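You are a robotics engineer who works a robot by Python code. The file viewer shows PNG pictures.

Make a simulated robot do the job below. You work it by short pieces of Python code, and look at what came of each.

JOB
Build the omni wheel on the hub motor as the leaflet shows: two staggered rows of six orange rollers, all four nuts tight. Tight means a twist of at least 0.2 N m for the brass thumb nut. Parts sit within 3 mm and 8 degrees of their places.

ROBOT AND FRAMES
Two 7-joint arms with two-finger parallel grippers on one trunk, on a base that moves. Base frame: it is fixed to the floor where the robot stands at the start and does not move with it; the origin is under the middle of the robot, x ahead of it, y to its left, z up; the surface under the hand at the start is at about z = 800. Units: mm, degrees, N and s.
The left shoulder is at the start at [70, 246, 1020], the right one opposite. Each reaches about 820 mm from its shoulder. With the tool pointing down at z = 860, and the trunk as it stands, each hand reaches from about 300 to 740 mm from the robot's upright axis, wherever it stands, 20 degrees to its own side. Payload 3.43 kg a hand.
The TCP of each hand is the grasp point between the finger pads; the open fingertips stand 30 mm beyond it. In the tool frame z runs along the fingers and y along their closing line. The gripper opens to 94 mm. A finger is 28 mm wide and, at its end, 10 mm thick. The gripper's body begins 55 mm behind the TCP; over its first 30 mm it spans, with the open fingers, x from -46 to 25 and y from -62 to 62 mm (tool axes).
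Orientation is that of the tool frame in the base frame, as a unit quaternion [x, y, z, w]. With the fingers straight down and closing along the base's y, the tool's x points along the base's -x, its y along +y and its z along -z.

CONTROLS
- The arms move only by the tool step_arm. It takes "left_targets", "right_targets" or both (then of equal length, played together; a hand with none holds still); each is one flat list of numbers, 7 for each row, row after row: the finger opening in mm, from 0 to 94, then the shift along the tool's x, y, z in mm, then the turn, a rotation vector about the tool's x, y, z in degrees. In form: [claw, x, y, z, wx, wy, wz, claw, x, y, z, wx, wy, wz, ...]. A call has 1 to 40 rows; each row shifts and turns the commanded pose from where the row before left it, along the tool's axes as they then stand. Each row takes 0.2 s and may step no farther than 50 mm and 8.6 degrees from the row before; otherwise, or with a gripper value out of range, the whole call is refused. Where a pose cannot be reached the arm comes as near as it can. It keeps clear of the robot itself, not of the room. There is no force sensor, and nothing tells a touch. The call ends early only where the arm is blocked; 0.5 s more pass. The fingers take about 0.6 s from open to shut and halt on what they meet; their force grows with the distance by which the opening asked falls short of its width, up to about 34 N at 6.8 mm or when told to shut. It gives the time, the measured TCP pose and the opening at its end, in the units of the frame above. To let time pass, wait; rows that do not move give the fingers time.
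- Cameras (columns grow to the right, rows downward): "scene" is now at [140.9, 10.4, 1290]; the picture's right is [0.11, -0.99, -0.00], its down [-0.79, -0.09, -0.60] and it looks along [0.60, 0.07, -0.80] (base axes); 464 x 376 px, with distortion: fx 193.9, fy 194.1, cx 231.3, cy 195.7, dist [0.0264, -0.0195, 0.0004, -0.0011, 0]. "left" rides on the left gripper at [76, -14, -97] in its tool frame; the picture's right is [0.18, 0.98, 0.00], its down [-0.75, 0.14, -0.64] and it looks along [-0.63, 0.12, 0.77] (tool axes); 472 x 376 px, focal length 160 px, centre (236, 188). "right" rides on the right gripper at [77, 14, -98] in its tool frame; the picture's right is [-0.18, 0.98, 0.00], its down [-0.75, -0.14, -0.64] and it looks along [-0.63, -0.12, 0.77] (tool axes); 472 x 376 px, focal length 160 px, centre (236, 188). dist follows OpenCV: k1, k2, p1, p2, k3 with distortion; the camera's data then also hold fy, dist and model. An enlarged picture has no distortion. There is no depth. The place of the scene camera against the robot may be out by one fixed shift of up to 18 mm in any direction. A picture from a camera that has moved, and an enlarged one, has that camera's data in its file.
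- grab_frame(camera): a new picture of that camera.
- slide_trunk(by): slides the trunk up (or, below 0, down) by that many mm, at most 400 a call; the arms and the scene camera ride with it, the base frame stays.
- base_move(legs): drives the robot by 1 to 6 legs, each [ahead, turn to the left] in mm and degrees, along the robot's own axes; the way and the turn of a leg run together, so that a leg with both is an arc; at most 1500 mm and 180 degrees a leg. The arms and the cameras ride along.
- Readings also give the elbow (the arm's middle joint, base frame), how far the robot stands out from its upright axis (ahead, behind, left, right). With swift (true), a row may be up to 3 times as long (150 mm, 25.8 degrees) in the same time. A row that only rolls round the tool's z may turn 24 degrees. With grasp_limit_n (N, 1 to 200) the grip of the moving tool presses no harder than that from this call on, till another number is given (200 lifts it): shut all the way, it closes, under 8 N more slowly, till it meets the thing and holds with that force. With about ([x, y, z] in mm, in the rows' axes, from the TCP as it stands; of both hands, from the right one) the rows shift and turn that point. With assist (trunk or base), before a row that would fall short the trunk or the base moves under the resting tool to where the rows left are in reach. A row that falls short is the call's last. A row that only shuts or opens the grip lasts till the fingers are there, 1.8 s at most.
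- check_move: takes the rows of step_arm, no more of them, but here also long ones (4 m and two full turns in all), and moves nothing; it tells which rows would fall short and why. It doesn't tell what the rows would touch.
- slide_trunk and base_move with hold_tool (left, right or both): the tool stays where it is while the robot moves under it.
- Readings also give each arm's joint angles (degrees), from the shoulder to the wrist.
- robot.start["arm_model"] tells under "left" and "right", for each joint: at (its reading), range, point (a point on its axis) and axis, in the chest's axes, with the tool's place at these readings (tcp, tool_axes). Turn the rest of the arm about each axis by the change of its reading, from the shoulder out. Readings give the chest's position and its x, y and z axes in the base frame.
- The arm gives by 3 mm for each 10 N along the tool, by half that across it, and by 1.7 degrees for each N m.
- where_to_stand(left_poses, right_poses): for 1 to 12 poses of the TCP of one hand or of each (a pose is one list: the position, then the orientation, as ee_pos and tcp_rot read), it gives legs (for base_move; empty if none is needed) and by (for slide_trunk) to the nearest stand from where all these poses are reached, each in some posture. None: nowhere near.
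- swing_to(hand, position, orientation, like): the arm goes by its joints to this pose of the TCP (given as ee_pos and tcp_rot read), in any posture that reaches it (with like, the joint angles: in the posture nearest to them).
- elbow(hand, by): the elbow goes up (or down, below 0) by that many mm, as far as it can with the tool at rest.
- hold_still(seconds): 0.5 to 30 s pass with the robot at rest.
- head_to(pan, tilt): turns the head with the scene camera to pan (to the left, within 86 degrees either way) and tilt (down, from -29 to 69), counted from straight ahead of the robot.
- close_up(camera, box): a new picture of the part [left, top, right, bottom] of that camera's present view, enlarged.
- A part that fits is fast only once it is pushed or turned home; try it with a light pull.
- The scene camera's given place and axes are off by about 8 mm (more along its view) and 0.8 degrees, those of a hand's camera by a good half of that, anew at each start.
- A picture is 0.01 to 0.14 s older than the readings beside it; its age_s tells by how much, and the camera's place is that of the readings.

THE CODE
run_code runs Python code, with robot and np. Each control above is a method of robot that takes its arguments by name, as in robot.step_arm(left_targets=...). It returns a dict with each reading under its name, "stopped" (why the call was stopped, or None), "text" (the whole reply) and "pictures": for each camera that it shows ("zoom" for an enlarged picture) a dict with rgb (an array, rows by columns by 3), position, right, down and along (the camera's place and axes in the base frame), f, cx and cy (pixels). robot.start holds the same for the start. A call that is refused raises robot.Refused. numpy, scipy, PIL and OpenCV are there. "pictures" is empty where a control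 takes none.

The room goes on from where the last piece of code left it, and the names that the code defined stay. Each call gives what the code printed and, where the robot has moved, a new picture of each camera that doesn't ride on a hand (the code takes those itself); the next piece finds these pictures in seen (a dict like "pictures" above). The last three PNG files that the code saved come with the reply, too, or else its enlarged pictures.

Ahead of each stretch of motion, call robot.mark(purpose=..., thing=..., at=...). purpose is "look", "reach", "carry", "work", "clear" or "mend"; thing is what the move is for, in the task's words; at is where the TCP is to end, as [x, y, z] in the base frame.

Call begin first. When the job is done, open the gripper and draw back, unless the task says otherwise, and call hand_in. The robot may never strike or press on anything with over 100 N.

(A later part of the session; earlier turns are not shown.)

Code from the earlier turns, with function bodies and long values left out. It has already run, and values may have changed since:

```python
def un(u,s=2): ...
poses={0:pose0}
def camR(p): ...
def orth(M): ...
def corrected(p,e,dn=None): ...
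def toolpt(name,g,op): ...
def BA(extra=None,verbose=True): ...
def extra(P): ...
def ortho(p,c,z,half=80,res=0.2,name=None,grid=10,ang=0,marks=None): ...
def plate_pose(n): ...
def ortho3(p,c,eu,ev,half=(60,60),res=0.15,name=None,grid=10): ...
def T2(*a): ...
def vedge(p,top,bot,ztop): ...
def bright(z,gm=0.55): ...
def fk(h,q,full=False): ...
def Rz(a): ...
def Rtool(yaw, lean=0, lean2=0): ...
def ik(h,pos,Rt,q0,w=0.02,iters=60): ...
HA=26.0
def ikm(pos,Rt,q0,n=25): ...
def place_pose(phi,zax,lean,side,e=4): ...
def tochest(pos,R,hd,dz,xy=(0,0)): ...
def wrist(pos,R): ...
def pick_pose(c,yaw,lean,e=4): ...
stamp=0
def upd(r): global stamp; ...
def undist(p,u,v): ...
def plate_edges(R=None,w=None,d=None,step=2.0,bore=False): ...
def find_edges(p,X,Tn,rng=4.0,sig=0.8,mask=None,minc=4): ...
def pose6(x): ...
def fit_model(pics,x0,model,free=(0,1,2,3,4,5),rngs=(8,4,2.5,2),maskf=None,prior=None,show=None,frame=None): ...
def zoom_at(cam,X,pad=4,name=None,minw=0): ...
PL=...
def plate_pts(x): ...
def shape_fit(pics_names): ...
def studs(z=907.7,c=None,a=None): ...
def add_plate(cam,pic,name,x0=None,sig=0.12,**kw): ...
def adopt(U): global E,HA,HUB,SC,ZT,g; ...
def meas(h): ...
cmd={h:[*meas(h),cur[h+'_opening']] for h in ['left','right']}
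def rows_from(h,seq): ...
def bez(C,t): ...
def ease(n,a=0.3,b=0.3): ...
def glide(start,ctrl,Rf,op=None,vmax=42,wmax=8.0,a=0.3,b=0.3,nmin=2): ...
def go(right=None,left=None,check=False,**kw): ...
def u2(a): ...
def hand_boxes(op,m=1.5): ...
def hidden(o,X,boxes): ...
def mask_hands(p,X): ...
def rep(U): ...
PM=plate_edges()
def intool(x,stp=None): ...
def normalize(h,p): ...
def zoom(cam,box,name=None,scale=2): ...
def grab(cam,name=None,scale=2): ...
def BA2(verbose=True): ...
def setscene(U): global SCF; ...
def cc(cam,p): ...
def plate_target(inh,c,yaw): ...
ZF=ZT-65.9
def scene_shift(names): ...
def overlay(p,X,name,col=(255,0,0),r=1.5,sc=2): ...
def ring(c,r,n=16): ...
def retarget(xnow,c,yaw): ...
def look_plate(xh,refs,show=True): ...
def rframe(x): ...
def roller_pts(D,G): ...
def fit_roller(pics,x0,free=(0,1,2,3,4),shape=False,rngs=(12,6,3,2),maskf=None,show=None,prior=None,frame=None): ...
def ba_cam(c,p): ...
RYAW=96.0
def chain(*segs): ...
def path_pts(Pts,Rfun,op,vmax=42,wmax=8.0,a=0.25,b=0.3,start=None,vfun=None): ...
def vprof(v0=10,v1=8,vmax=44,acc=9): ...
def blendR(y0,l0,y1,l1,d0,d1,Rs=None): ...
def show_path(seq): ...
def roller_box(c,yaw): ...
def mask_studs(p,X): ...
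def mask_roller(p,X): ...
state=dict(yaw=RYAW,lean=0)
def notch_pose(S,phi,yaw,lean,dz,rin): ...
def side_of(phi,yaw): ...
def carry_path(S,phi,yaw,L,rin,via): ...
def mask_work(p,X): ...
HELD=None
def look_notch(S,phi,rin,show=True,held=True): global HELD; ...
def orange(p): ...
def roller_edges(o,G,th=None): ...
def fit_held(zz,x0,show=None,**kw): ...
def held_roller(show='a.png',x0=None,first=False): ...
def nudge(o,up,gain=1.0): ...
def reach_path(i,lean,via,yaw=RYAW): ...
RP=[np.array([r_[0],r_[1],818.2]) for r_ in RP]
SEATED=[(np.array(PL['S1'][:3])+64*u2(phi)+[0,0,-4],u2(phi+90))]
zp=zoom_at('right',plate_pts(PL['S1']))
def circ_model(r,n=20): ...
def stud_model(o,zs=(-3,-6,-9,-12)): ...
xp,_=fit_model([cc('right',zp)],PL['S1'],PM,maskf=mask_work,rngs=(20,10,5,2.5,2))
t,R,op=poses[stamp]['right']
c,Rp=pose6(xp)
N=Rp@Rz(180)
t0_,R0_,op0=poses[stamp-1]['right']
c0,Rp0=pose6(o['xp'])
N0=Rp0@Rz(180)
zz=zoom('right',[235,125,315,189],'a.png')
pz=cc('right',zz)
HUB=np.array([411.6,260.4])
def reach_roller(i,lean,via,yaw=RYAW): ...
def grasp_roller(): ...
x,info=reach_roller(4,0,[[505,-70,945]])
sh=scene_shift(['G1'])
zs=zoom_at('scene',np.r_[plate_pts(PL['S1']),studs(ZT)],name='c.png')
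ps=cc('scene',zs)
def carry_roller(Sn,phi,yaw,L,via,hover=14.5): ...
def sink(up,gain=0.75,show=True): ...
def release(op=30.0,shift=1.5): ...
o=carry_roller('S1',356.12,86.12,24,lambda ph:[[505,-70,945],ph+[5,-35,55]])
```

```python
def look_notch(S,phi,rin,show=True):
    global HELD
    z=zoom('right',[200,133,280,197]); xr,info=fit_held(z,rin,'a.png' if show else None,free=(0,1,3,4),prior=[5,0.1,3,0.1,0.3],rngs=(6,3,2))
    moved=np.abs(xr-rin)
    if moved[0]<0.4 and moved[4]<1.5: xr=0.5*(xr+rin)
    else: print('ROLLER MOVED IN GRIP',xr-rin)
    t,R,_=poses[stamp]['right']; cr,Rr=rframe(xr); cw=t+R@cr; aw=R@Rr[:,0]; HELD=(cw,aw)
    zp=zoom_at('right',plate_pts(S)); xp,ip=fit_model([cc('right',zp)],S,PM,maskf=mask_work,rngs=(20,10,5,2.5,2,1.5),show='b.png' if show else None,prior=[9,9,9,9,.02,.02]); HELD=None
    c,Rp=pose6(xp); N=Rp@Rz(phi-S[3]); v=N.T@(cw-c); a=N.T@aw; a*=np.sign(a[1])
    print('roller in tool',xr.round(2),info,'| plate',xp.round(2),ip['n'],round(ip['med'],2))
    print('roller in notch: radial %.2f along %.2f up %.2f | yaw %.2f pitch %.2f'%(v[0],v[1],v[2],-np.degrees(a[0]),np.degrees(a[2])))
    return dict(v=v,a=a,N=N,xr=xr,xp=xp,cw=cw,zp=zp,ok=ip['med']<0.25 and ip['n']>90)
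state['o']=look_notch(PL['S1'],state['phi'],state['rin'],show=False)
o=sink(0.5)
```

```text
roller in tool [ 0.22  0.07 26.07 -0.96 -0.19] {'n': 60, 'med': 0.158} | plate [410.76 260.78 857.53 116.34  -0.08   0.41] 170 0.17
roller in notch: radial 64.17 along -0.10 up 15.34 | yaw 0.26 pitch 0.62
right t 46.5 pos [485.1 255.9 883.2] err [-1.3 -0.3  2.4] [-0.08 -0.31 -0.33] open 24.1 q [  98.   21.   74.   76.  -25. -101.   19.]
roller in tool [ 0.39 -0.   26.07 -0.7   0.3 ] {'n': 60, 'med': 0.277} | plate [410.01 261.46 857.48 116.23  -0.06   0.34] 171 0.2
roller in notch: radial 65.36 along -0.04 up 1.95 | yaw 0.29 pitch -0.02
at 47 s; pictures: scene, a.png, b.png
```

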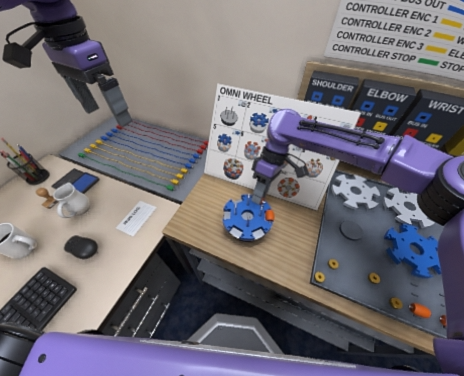

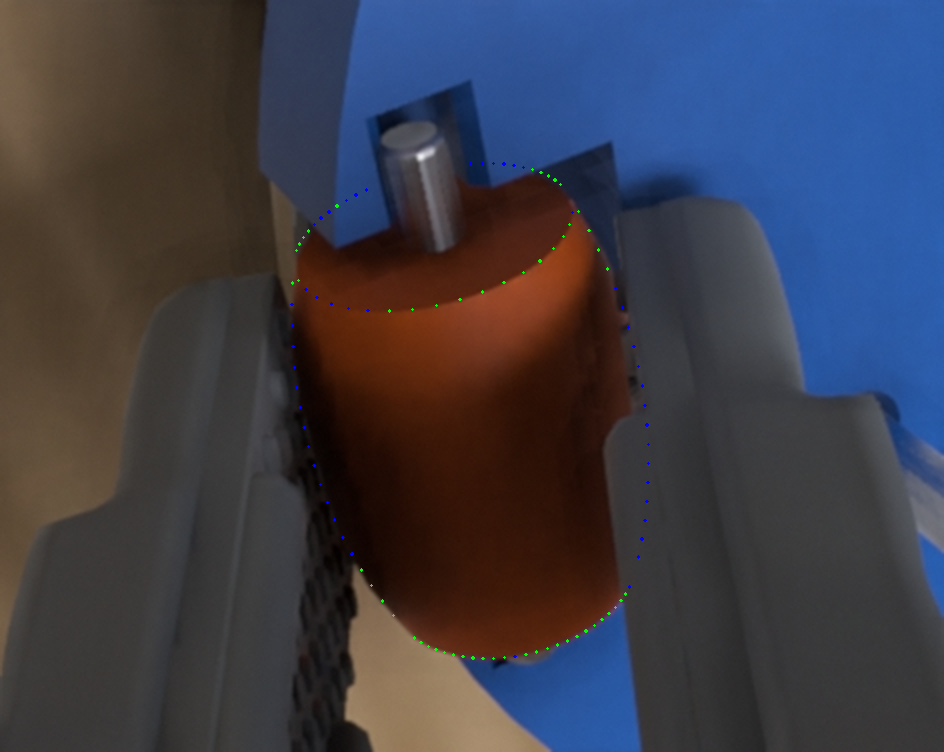

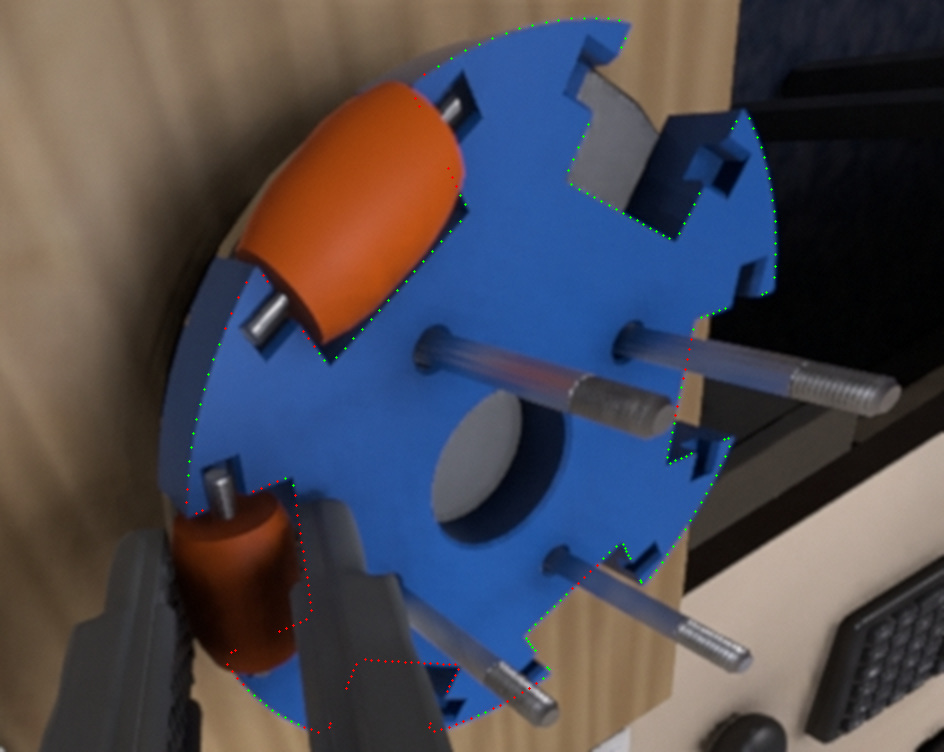

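```python
_mask_work=mask_work
def mask_work(p,X):
    ok=_mask_work(p,X)
    for c0,a in SEATED:
        d=X-c0; n=np.array([-a[1],a[0],0]); ok&=~((np.abs(d@a)<18.5)&(np.abs(d@n)<16)&(np.abs(d[:,2])<20))
    return ok
state['o']=look_notch(PL['S1'],state['phi'],state['rin'],show=False)
o=sink(0.2,gain=0.9)
```

```text
roller in tool [ 0.39 -0.   26.07 -0.7   0.29] {'n': 59, 'med': 0.244} | plate [410.03 261.46 857.49 116.31  -0.08   0.34] 168 0.18
roller in notch: radial 65.34 along -0.13 up 1.94 | yaw 0.21 pitch 0.00
right t 47.1 pos [486.1 257.1 880. ] err [0.7 0.7 0.9] [-0.08 -0.31 -0.33] open 24.1 q [  98.   21.   74.   76.  -25. -101.   19.]
roller in tool [ 0.38  0.01 26.07 -0.72  0.27] {'n': 57, 'med': 0.168} | plate [411.39 261.21 857.41 116.45  -0.05   0.35] 149 0.18
roller in notch: radial 64.69 along -0.08 up -0.76 | yaw 0.10 pitch 0.02
at 47 s; pictures: scene, a.png, b.png
```

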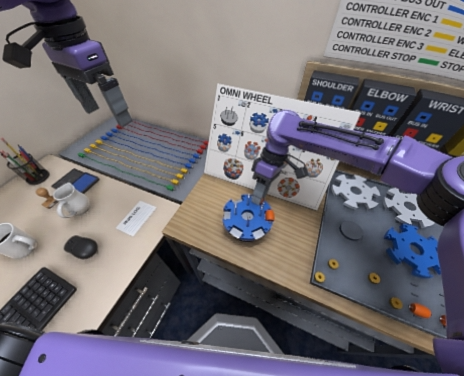

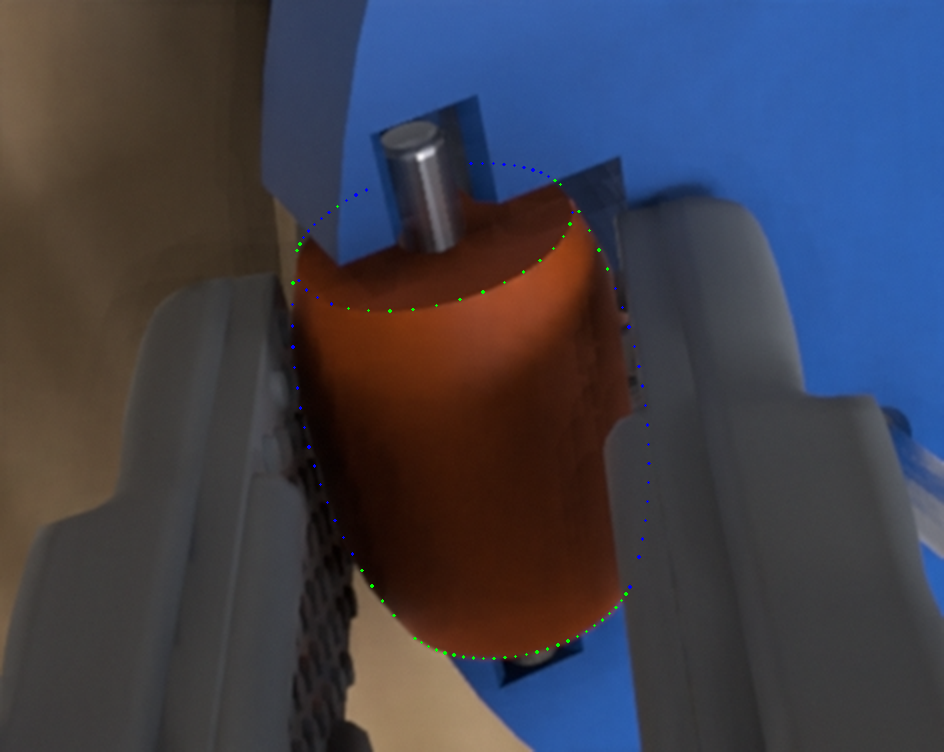

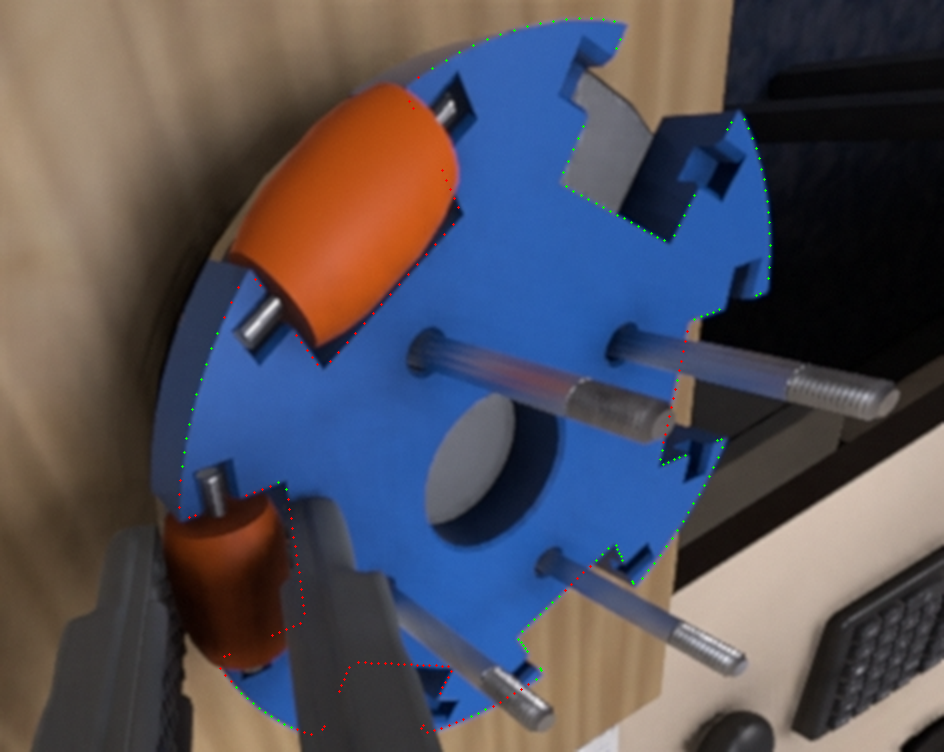

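```python
def release(op=30.0,shift=1.3):
    p0,R0,_=cmd['right']; d=u2(state['phi'])*shift+[0,0,max(0,0.3-state['o']['v'][2])]
    robot.mark(purpose='clear',thing='orange roller',at=list(map(float,p0+d)))
    go([(p0+d*0.3,R0,op),(p0+d,R0,op)])
    S=PL[state['S']]; SEATED.append((np.array(S[:3])+64*u2(state['phi'])+[0,0,-4],u2(state['phi']+90)))
def check_stack(Sn,ref=('G1',),name='c.png',update=True):
    global HUB,HA
    S=PL[Sn]; sh=scene_shift(list(ref)) if ref else np.zeros(3)
    zs=zoom_at('scene',np.r_[plate_pts(S),studs(ZT),plate_pts([*S[:2],ZF,0,0,0])],name=name); ps=cc('scene',zs); ps['position']=ps['position']+sh
    x,info=fit_model([ps],S,PM,maskf=mask_work,rngs=(10,5,2.5,2)); print('stack',x.round(2),info,'moved',(x-S)[:4].round(2)); return x,ps
release()
zoom('right',[200,133,280,197],'a.png')
check_stack('S1',ref=('B2',));
```

```text
right t 47.8 pos [486.1 257.2 879.8] err [-0.6  0.9 -0.3] [-0.08 -0.31 -0.33] open 30.1 q [  98.   21.   74.   76.  -25. -101.   19.]
B2 [0.213 0.265 0.325] {'n': 228, 'med': 0.06020050749724256, 'inl': 0.9605263157894737}
stack [412.13 261.   857.06 116.16  -0.01  -0.01] {'n': 195, 'med': 0.06827297648348654, 'inl': 1.0} moved [ 0.43  0.   -0.24  0.04]
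at 48 s; pictures: scene, a.png, c.png
```

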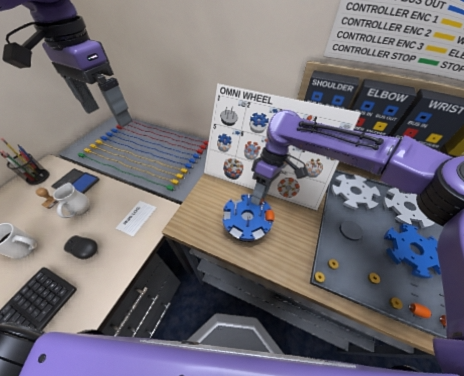

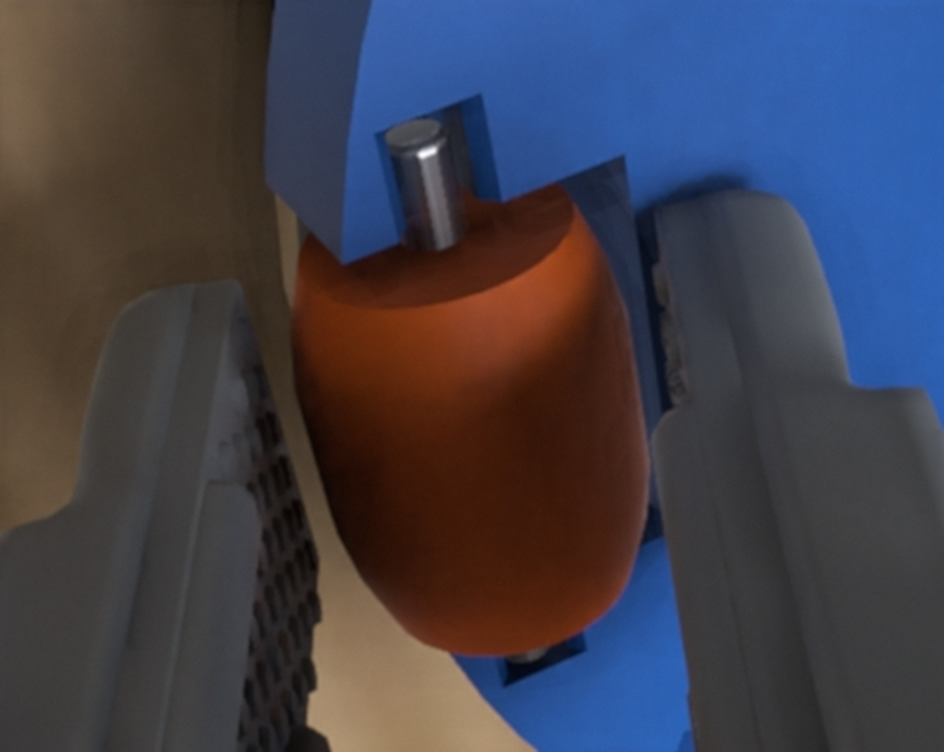

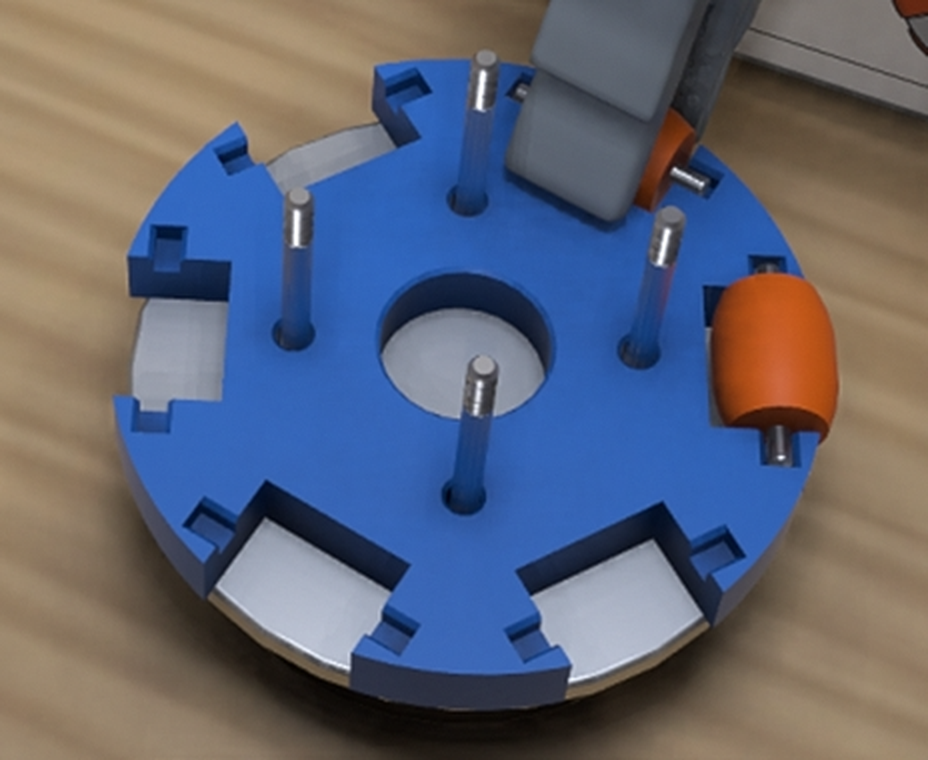

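```python
def above_plate(S,zmin=0.3):
    def m(p,X):
        o=p['position']; ok=mask_studs(p,X)
        t=(S[2]-o[2])/(X[:,2]-o[2]); Q=o+(X-o)*t[:,None]
        return ok&(X[:,2]>S[2]+zmin)
    return m
def seated_fit(cam,Sn,phi,sh=np.zeros(3),show=None):
    S=PL[Sn]; c=np.array(S[:3])+64*u2(phi)+[0,0,-3]
    zp=zoom_at(cam,plate_pts(S)); xp,ip=fit_model([cc(cam,zp)],S,PM,maskf=mask_work,rngs=(20,10,5,2.5,2))
    c=np.array(xp[:3])+64*u2(phi)+[0,0,-3]
    z=zoom_at(cam,roller_box(c,phi+90),minw=78)
    x,info=fit_roller([cc(cam,z)],[*c,phi+90,0],rngs=(12,6,3,2),maskf=above_plate(xp),show=show,prior=[9,9,9,1,0.3])
    t,R=pose6(xp); N=R@Rz(phi-S[3]); v=N.T@(x[:3]-t); print(cam,'phi',phi,'in notch',v.round(2),'yaw',round(x[3]-phi-90,2),'pitch',round(x[4],2),info); return v
seated_fit('scene','S1',296.12,show='a.png'); seated_fit('right','S1',296.12,show='b.png'); seated_fit('right','S1',356.12)
zoom_at('left',np.r_[plate_pts(PL['S1'])],name='c.png');
```

```text
scene phi 296.12 in notch [64.24  0.26 -2.95] yaw 0.16 pitch 0.02 {'n': 54, 'med': 0.146}
right phi 296.12 in notch [64.77  0.66 -1.89] yaw -0.34 pitch -0.25 {'n': 63, 'med': 0.225}
right phi 356.12 in notch [64.93 -0.59 -0.8 ] yaw 0.66 pitch 0.87 {'n': 55, 'med': 0.193}
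at 48 s; pictures: a.png, b.png, c.png
```

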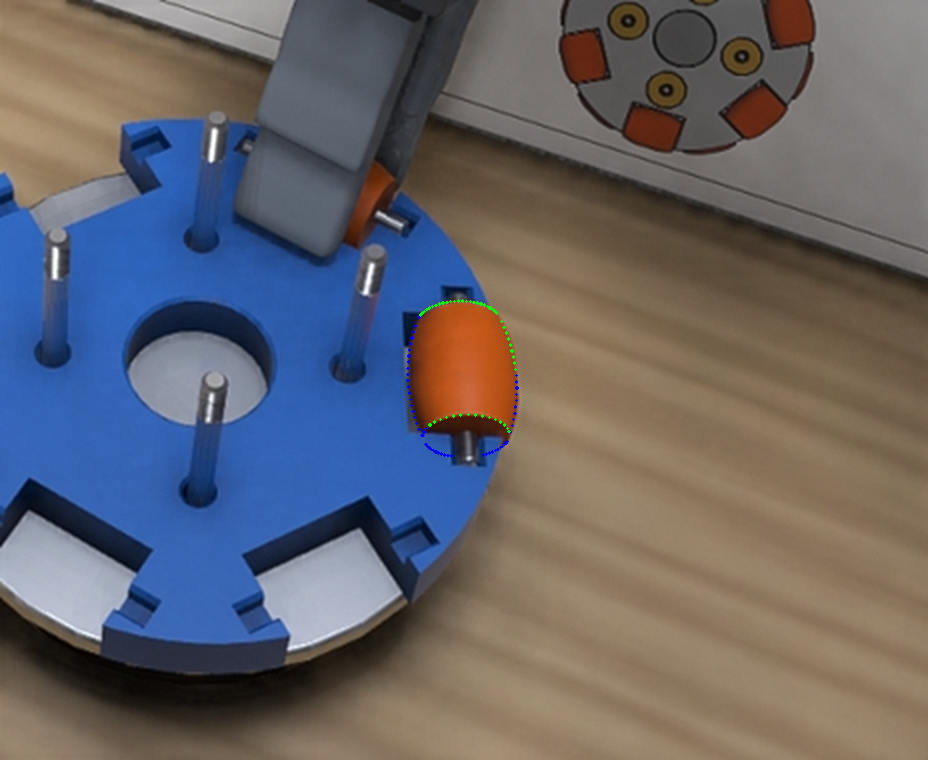

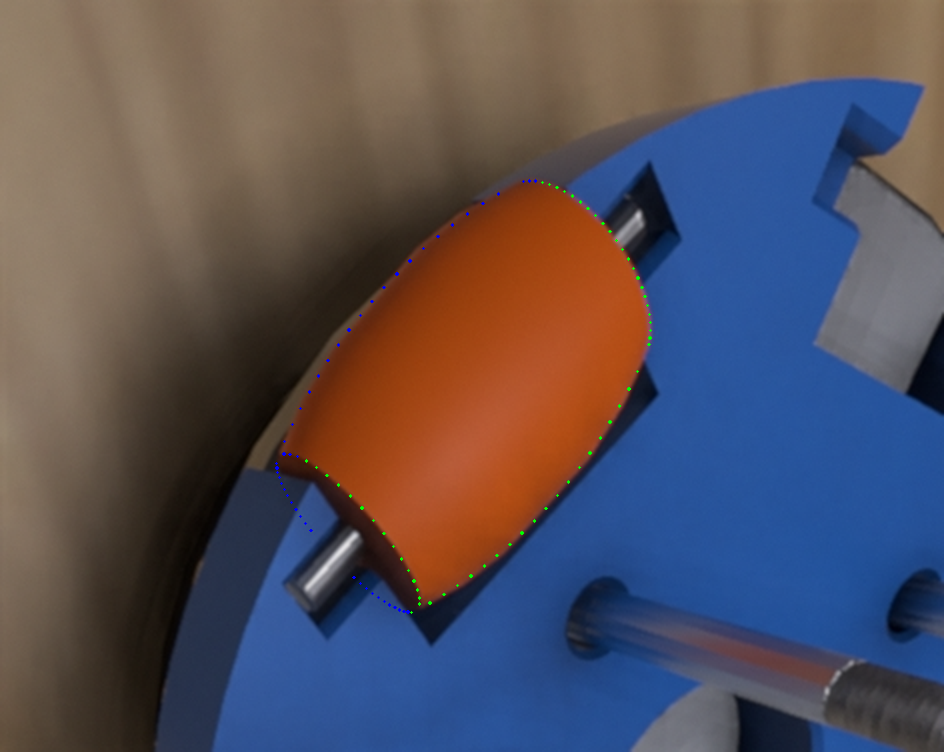

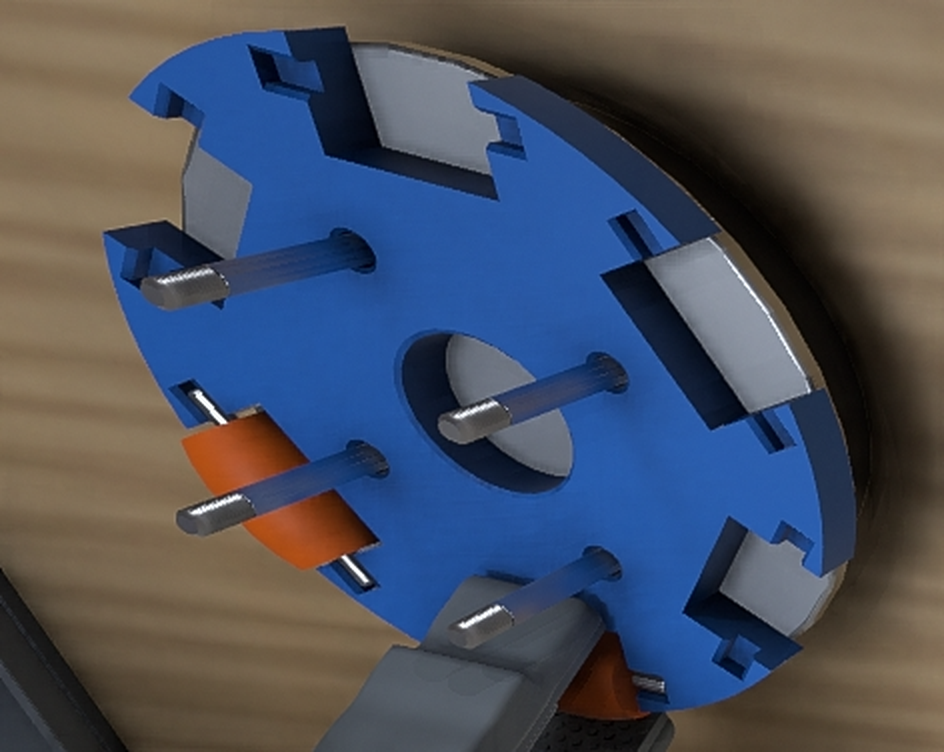

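```python
S=PL['S1']
zp=zoom_at('right',plate_pts(S)); xp,ip=fit_model([cc('right',zp)],S,PM,maskf=mask_work,rngs=(20,10,5,2.5,2))
t,R=pose6(xp); N=R@Rz(236.12-S[3]); c=t+N@[64,-17.1,-3]
z=zoom_at('right',[c],minw=78); ortho3(bright(cc('right',z),0.6),t+N@[64,-17.1,0],N[:,0],-N[:,2],half=(16,13),res=0.036,name='a.png',grid=2)
zp=zoom_at('left',plate_pts(S)); xp,ip=fit_model([cc('left',zp)],S,PM,maskf=mask_work,rngs=(20,10,5,2.5,2))
t,R=pose6(xp); N=R@Rz(236.12-S[3]); c=t+N@[64,17.1,-3]
z=zoom_at('left',[c],minw=78); ortho3(bright(cc('left',z),0.6),t+N@[64,17.1,0],N[:,0],-N[:,2],half=(16,13),res=0.036,name='b.png',grid=2)
zp=zoom_at('scene',plate_pts(S)); xp,ip=fit_model([cc('scene',zp)],S,PM,maskf=mask_work,rngs=(20,10,5,2.5,2))
t,R=pose6(xp); N=R@Rz(116.12-S[3])
ortho3(bright(cc('scene',zp),0.6),t+N@[64,-17.1,0],N[:,0],-N[:,2],half=(16,13),res=0.036,name='c.png',grid=2);
```

```text
at 48 s; pictures: a.png, b.png, c.png
```

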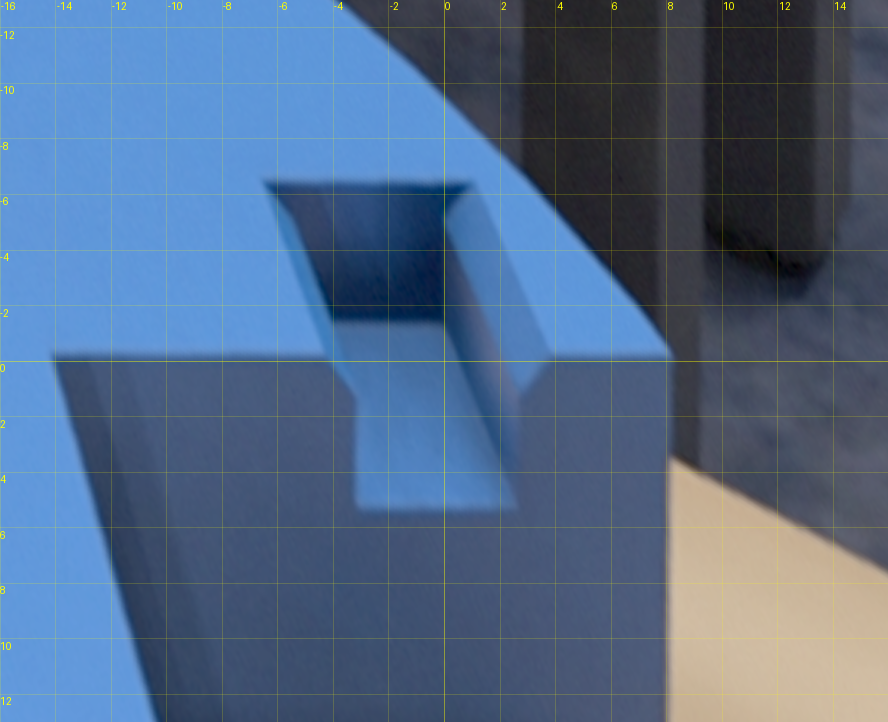

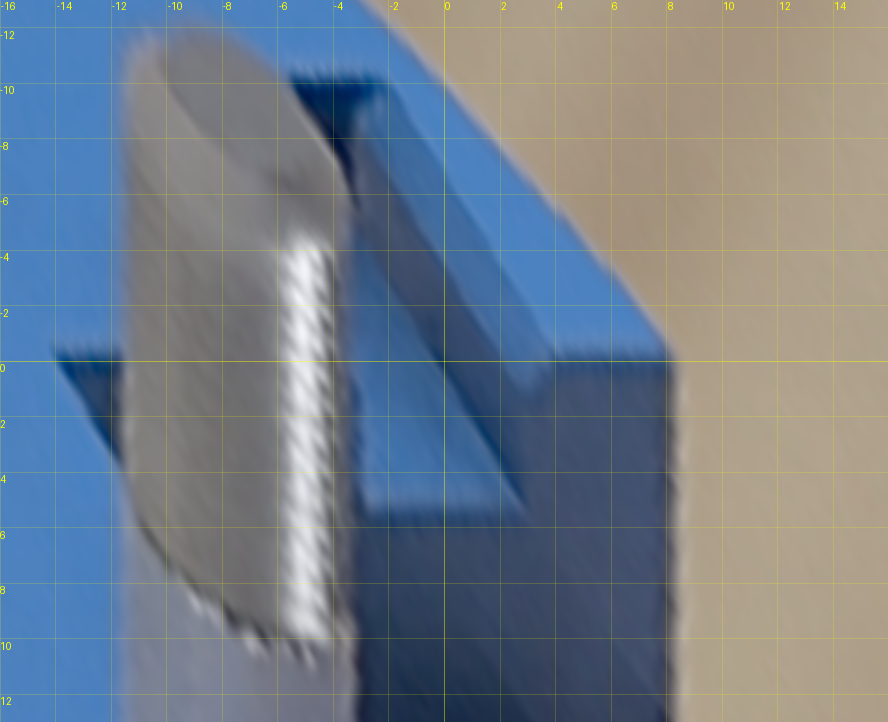

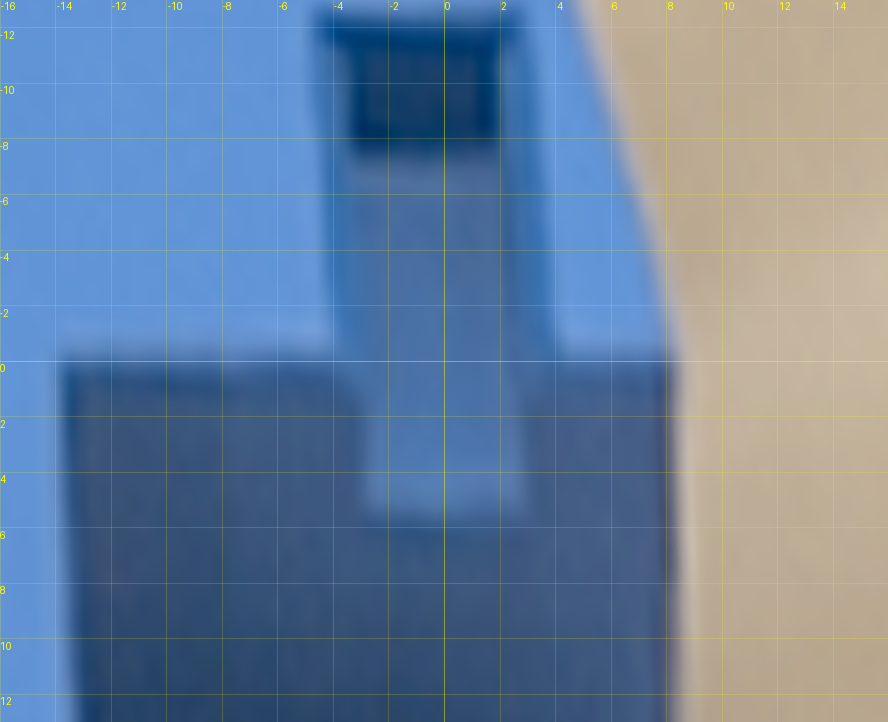

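```python
RAX=64.1
x,info=reach_roller(0,-12,[[510,-50,950]])
assert info['med']<0.5 and np.abs(state['v']-[0,6.7,57.3]).max()<12
print(state['v'])
seated_fit('scene','S1',296.12); seated_fit('scene','S1',356.12,show='b.png'); seated_fit('left','S1',296.12); seated_fit('left','S1',356.12)
check_stack('S1');
```

```text
18 rows: every row is in reach
right t 52.0 pos [ 404.3 -198.3  876. ] err [-2.2  0.5  0.4] [ 0.05 -0.21 -0.22] open 38.3 q [ 116.  123.   67.  138.  -38. -141.    2.]
roller [ 400.65 -199.45  817.63   95.9     0.05] {'n': 97, 'med': 0.205} in tool [ 1.22 -7.67 58.33]
Traceback (most recent call last):
  File "code57", line 4, in <module>
    assert info['med']<0.5 and np.abs(state['v']-[0,6.7,57.3]).max()<12
           ^^^^^^^^^^^^^^^^^^^^^^^^^^^^^^^^^^^^^^^^^^^^^^^^^^^^^^^^^^^^
AssertionError
at 52 s; pictures: scene, a.png
```

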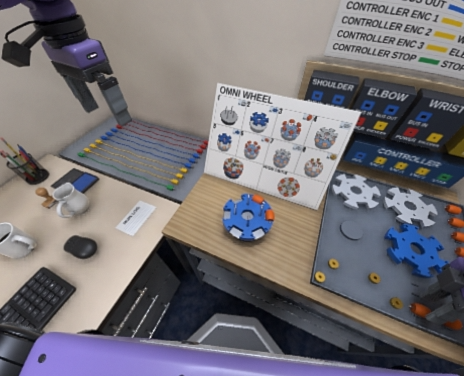

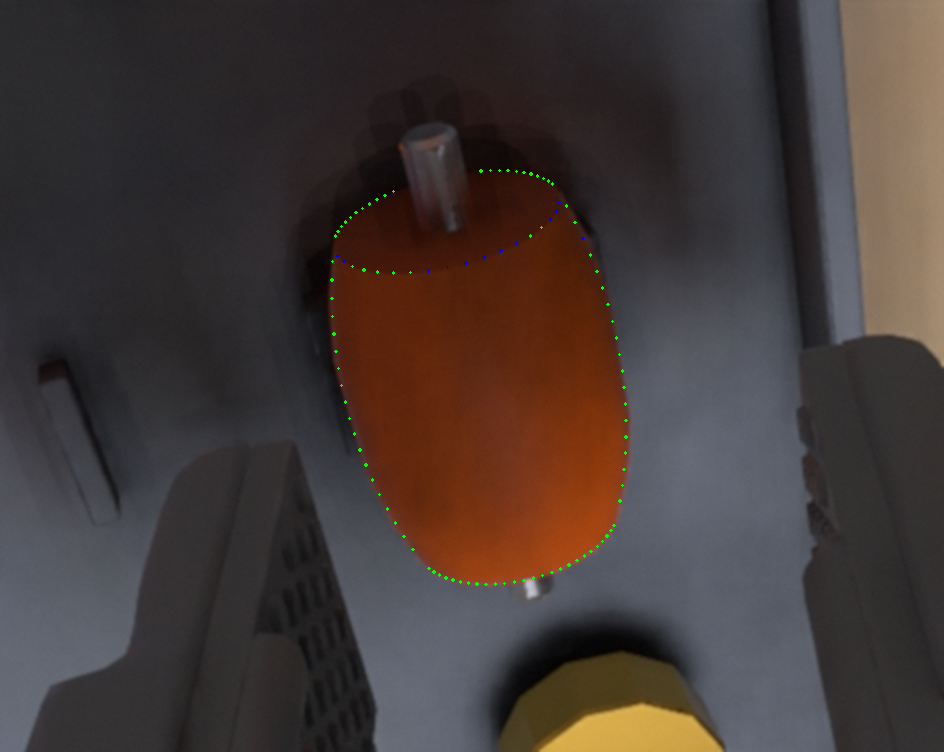

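```python
seated_fit('scene','S1',296.12); seated_fit('scene','S1',356.12,show='a.png'); seated_fit('left','S1',296.12); seated_fit('left','S1',356.12)
check_stack('S1');
grasp_roller()
```

```text
scene phi 296.12 in notch [64.24  0.27 -2.95] yaw 0.16 pitch 0.0 {'n': 56, 'med': 0.131}
scene phi 356.12 in notch [63.63  0.71 -2.04] yaw 0.06 pitch -0.02 {'n': 60, 'med': 0.113}
left phi 296.12 in notch [62.6   0.57 -0.89] yaw -0.04 pitch 0.02 {'n': 55, 'med': 0.149}
left phi 356.12 in notch [64.05  1.73 -1.99] yaw 0.3 pitch -0.01 {'n': 48, 'med': 0.187}
G1 [-0.175  0.257 -1.191] {'n': 270, 'med': 0.08987069117271212, 'inl': 1.0}
stack [411.67 261.11 857.32 116.17  -0.01  -0.01] {'n': 198, 'med': 0.07018485729710663, 'inl': 1.0} moved [-0.03  0.11  0.02  0.05]
aim [ 0.907 -1.136 -1.214]
right t 54.5 pos [ 405.  -199.   842.8] err [-2.   0.5 -0.1] [ 0.07 -0.54 -0.22] open 24.8 q [ 120.  125.   58.  137.  -48. -137.   -3.]
held [-0.36 -0.25 25.88  1.38  0.  ] {'n': 62, 'med': 0.138}
at 55 s; pictures: scene, a.png, c.png, b.png
```

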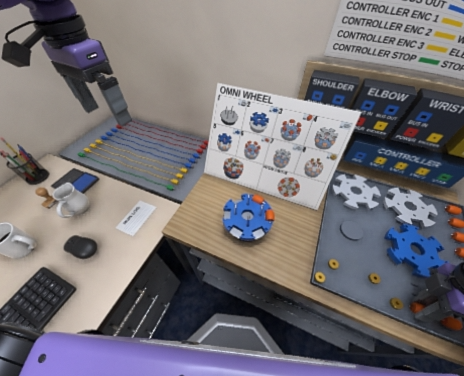

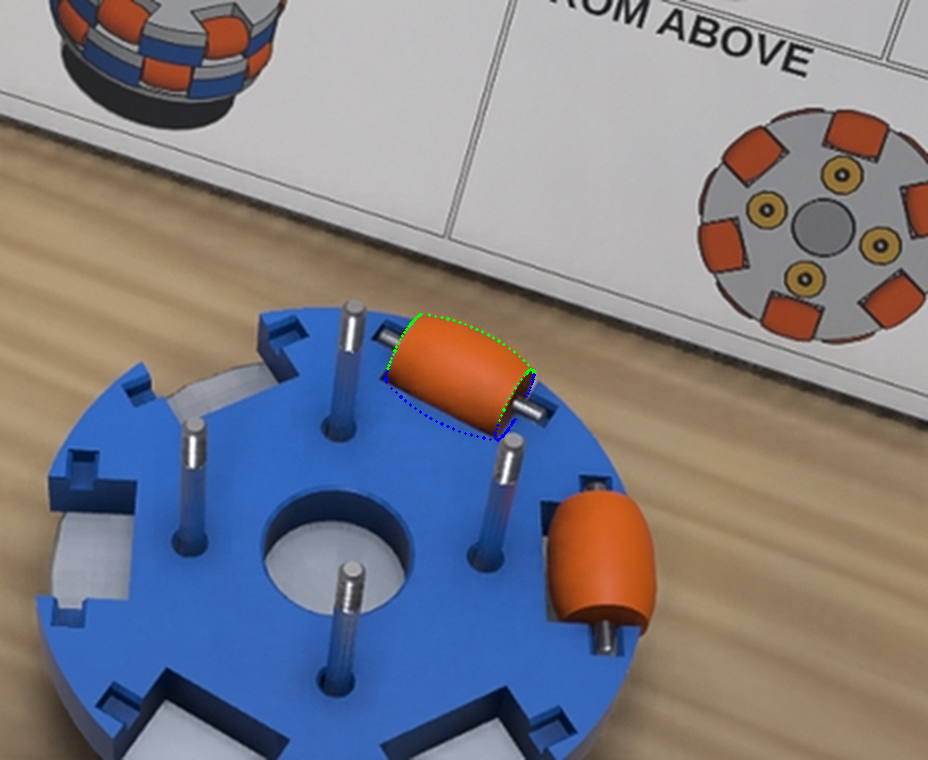

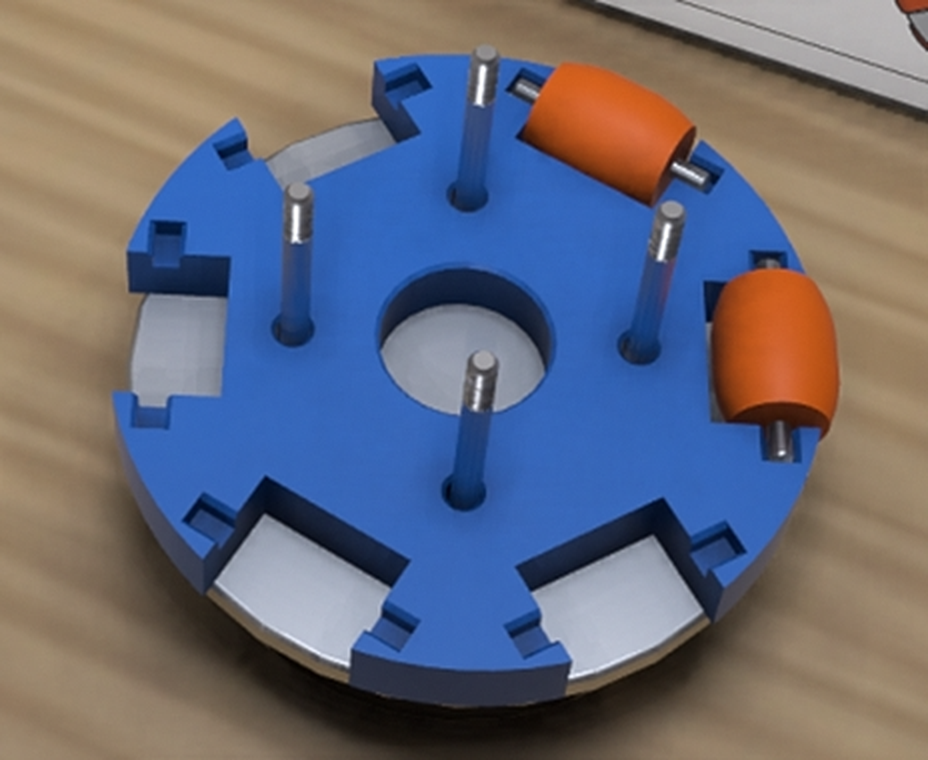

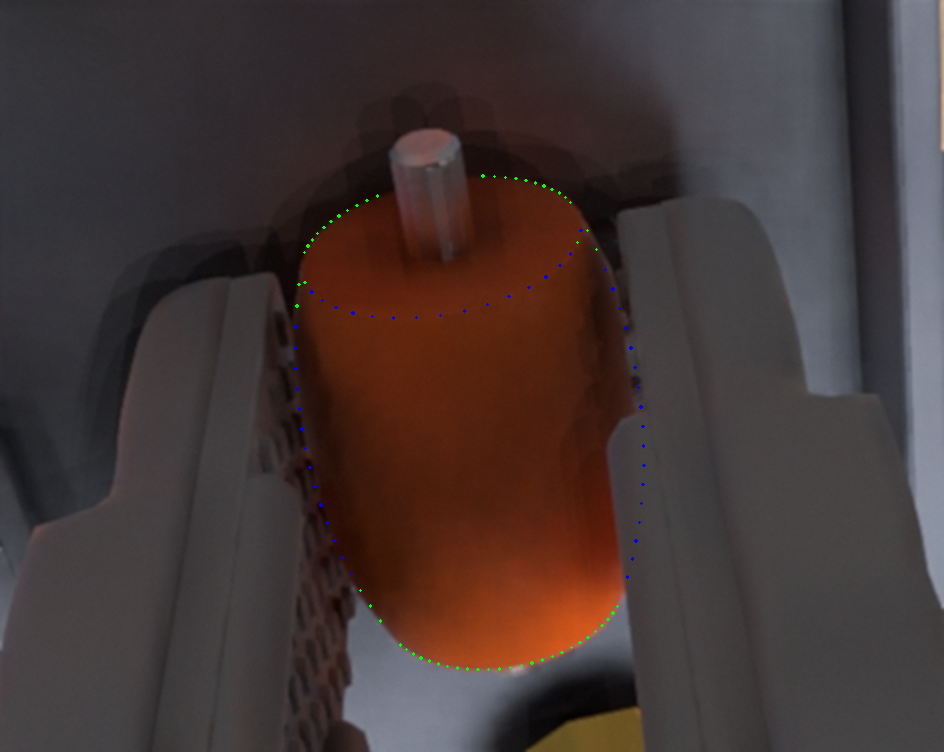

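```python
def registered(cam,Sn,box_pts=None):
    """picture of the stack whose camera is shifted so that plate Sn is exactly at PL[Sn]"""
    S=PL[Sn]; z=zoom_at(cam,plate_pts(S) if box_pts is None else box_pts,pad=6); p=cc(cam,z)
    xp,ip=fit_model([p],S,PM,maskf=mask_work,rngs=(20,10,5,2.5,2))
    t,R=pose6(xp); t0,R0=pose6(S); dR=R0@R.T
    return {**p,'position':t0+dR@(p['position']-t),'right':dR@p['right'],'down':dR@p['down'],'along':dR@p['along']},ip
def seated2(Sn,phis,cams_=('scene','left')):
    S=PL[Sn]; pics=[registered(c,Sn)[0] for c in cams_]
    for phi in phis:
        c=np.array(S[:3])+64*u2(phi)+[0,0,-3]
        x,info=fit_roller(pics,[*c,phi+90,0],rngs=(8,4,2.5,2),maskf=above_plate(S),prior=[9,9,9,3,3])
        v=Rz(-phi)@(x[:3]-S[:3]); print('phi %.0f'%phi,'radial %.2f along %.2f up %.2f yaw %.1f pitch %.1f'%(*v,x[3]-phi-90,x[4]),info)
seated2('S1',[296.15,356.15])
def notch_pose(S,phi,yaw,lean,dz,rin):
    R=Rtool(yaw,lean)@Rz(-0.7*rin[3]); c=np.array(S[:3])+RAX*u2(phi)+[0,0,dz]
    return c-R@np.array(rin[:3]),R
def carry_roller(Sn,phi,yaw,L,via,hover=14.5):
    S=PL[Sn]; rin=state['rin']; lean=L*side_of(phi,yaw); ph,Rh=notch_pose(S,phi,yaw,lean,hover,rin); p0=cmd['right'][0]
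    pts=[p0+[0,0,15],p0+[0,0,60]]+via(ph)+[ph+[0,0,12],ph]
    f0=blendR(state['yaw'],state['lean'],yaw,lean,25,45); f=lambda s,L_:f0(s,L_)@Rz(-0.7*rin[3]*s)
    seq=path_pts(pts,f,0,vfun=vprof(v0=9,v1=3,acc=8))
    dm=99
    for (pa,Ra,_),(pb,Rb,_) in zip(seq[:-1],seq[1:]):
        for f_ in np.linspace(0,1,6):
            p_=pa+(pb-pa)*f_; Q=np.array([p_+Ra@[a,b,z] for a,b,z in [(x_,y_,z_) for x_ in(-14,0,14) for y_ in(-22,0,22) for z_ in(30,15)]+[(x_,0,39) for x_ in(-16,0,16)]+[(-24,0,28),(24,0,28)]])
            for s in studs(ZT): dm=min(dm,np.hypot(np.maximum(np.linalg.norm(Q[:,:2]-s[:2],axis=1)-3,0),np.maximum(Q[:,2]-ZT,0)).min())
    print('least gap to a stud',round(dm,1))
    r=go(seq,check=True)
    if 'every row is in reach' not in r['text'] or dm<2: show_path(seq); raise RuntimeError('reach')
    robot.mark(purpose='carry',thing='orange roller',at=list(map(float,ph-[0,0,hover])))
    go(seq); state.update(yaw=yaw,lean=lean,phi=phi,S=Sn)
    state['o']=look_notch(S,phi,rin); return state['o']
PL['S1']=[411.7,261.05,857.3,116.15,0,0]
o=carry_roller('S1',236.15,146.15,24,lambda ph:[[490,-90,945],[440,100,950],ph+[0,-12,45]])
```

```text
phi 296 radial 64.51 along 0.36 up -2.93 yaw -0.0 pitch -0.2 {'n': 97, 'med': 0.156}
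phi 356 radial 64.48 along 0.83 up -3.09 yaw -0.1 pitch 0.1 {'n': 100, 'med': 0.175}
least gap to a stud 8.6
17 rows: every row is in reach
right t 58.4 pos [368.9 199.9 895. ] err [-1.4  1.2 -0.3] [ 0.08 -0.06 -0.28] open 24.8 q [111.  39.  70. 137. -87. -75.   1.]
roller in tool [-0.36 -0.32 25.88  1.88 -0.01] {'n': 24, 'med': 0.314} | plate [410.61 261.24 857.32 116.16   0.    -0.06] 97 0.08
roller in notch: radial 63.17 along -0.45 up 14.17 | yaw -1.06 pitch -0.36
at 58 s; pictures: scene, a.png, b.png
```

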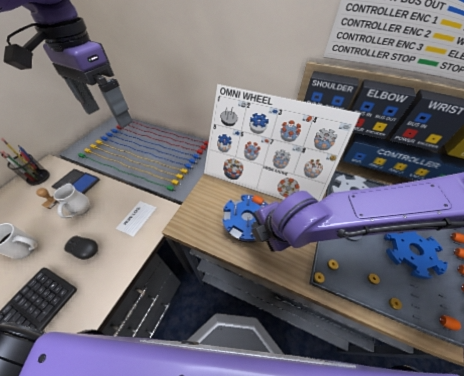

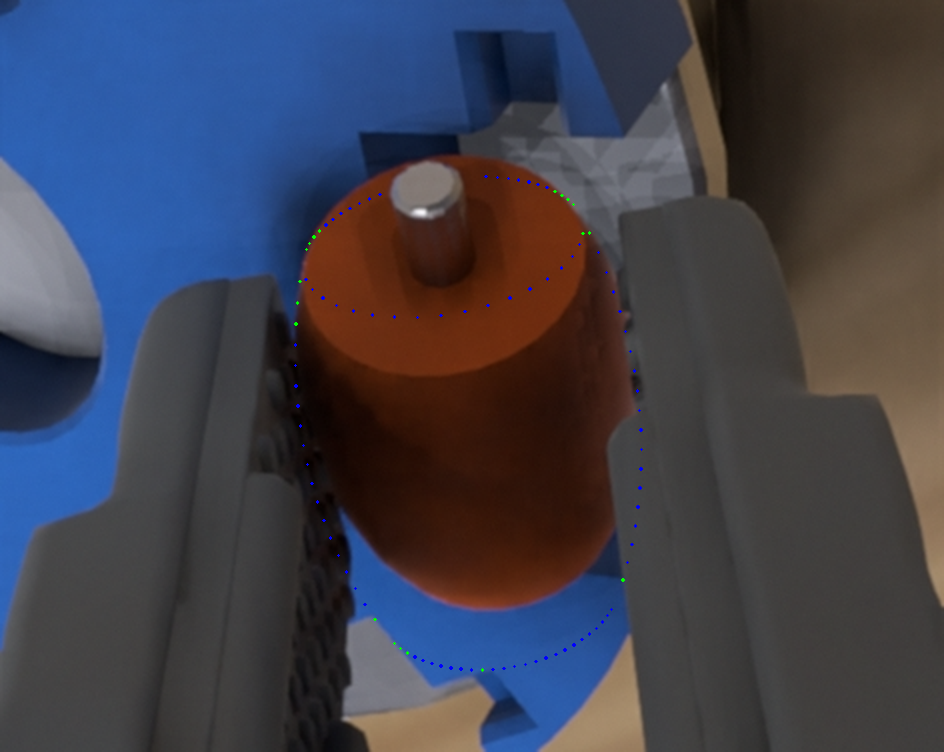

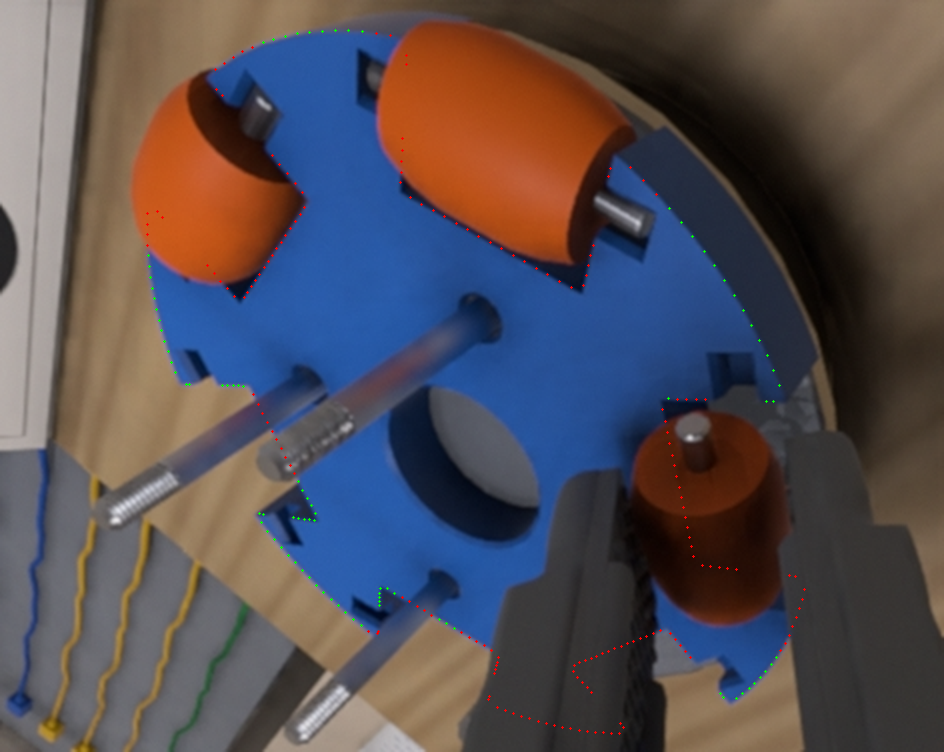

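```python
z=zoom('right',[200,133,280,197])
best=None
for pit in (-25,-15,15,25):
    x,info=fit_held(z,[*state['rin'][:4],pit],None,rngs=(20,10,5,3,2),prior=[5,1,2,2,20])
    print(x,info)
    if best is None or info['n']/(info['med']+.2)>best[1]['n']/(best[1]['med']+.2): best=(x,info)
x,info=fit_held(z,best[0],'a.png',rngs=(3,2)); print(x,info); rin=x
state['rin']=rin; state['o']=look_notch(PL['S1'],state['phi'],rin,show=False)
zoom_at('left',np.r_[plate_pts(PL['S1']),[state['o']['cw']+[0,0,30]]],name='b.png')
zoom('scene',[385,270,464,335],'c.png');
```

```text
[ 2.82   0.036 20.422  3.468  7.568] {'n': 27, 'med': 0.522}
[ 5.894  1.711 14.822  2.368  7.481] {'n': 33, 'med': 0.658}
[-0.054 -0.289 29.958  1.549 20.22 ] {'n': 86, 'med': 0.18}
[-0.054 -0.289 29.958  1.549 20.221] {'n': 86, 'med': 0.18}
[-0.055 -0.29  29.96   1.55  20.22 ] {'n': 81, 'med': 0.183}
roller in tool [-0.06 -0.29 29.96  1.55 20.23] {'n': 86, 'med': 0.166} | plate [410.61 261.25 857.31 116.16   0.    -0.07] 103 0.07
roller in notch: radial 61.53 along -0.13 up 10.46 | yaw -8.83 pitch 17.86
at 58 s; pictures: a.png, b.png, c.png
```

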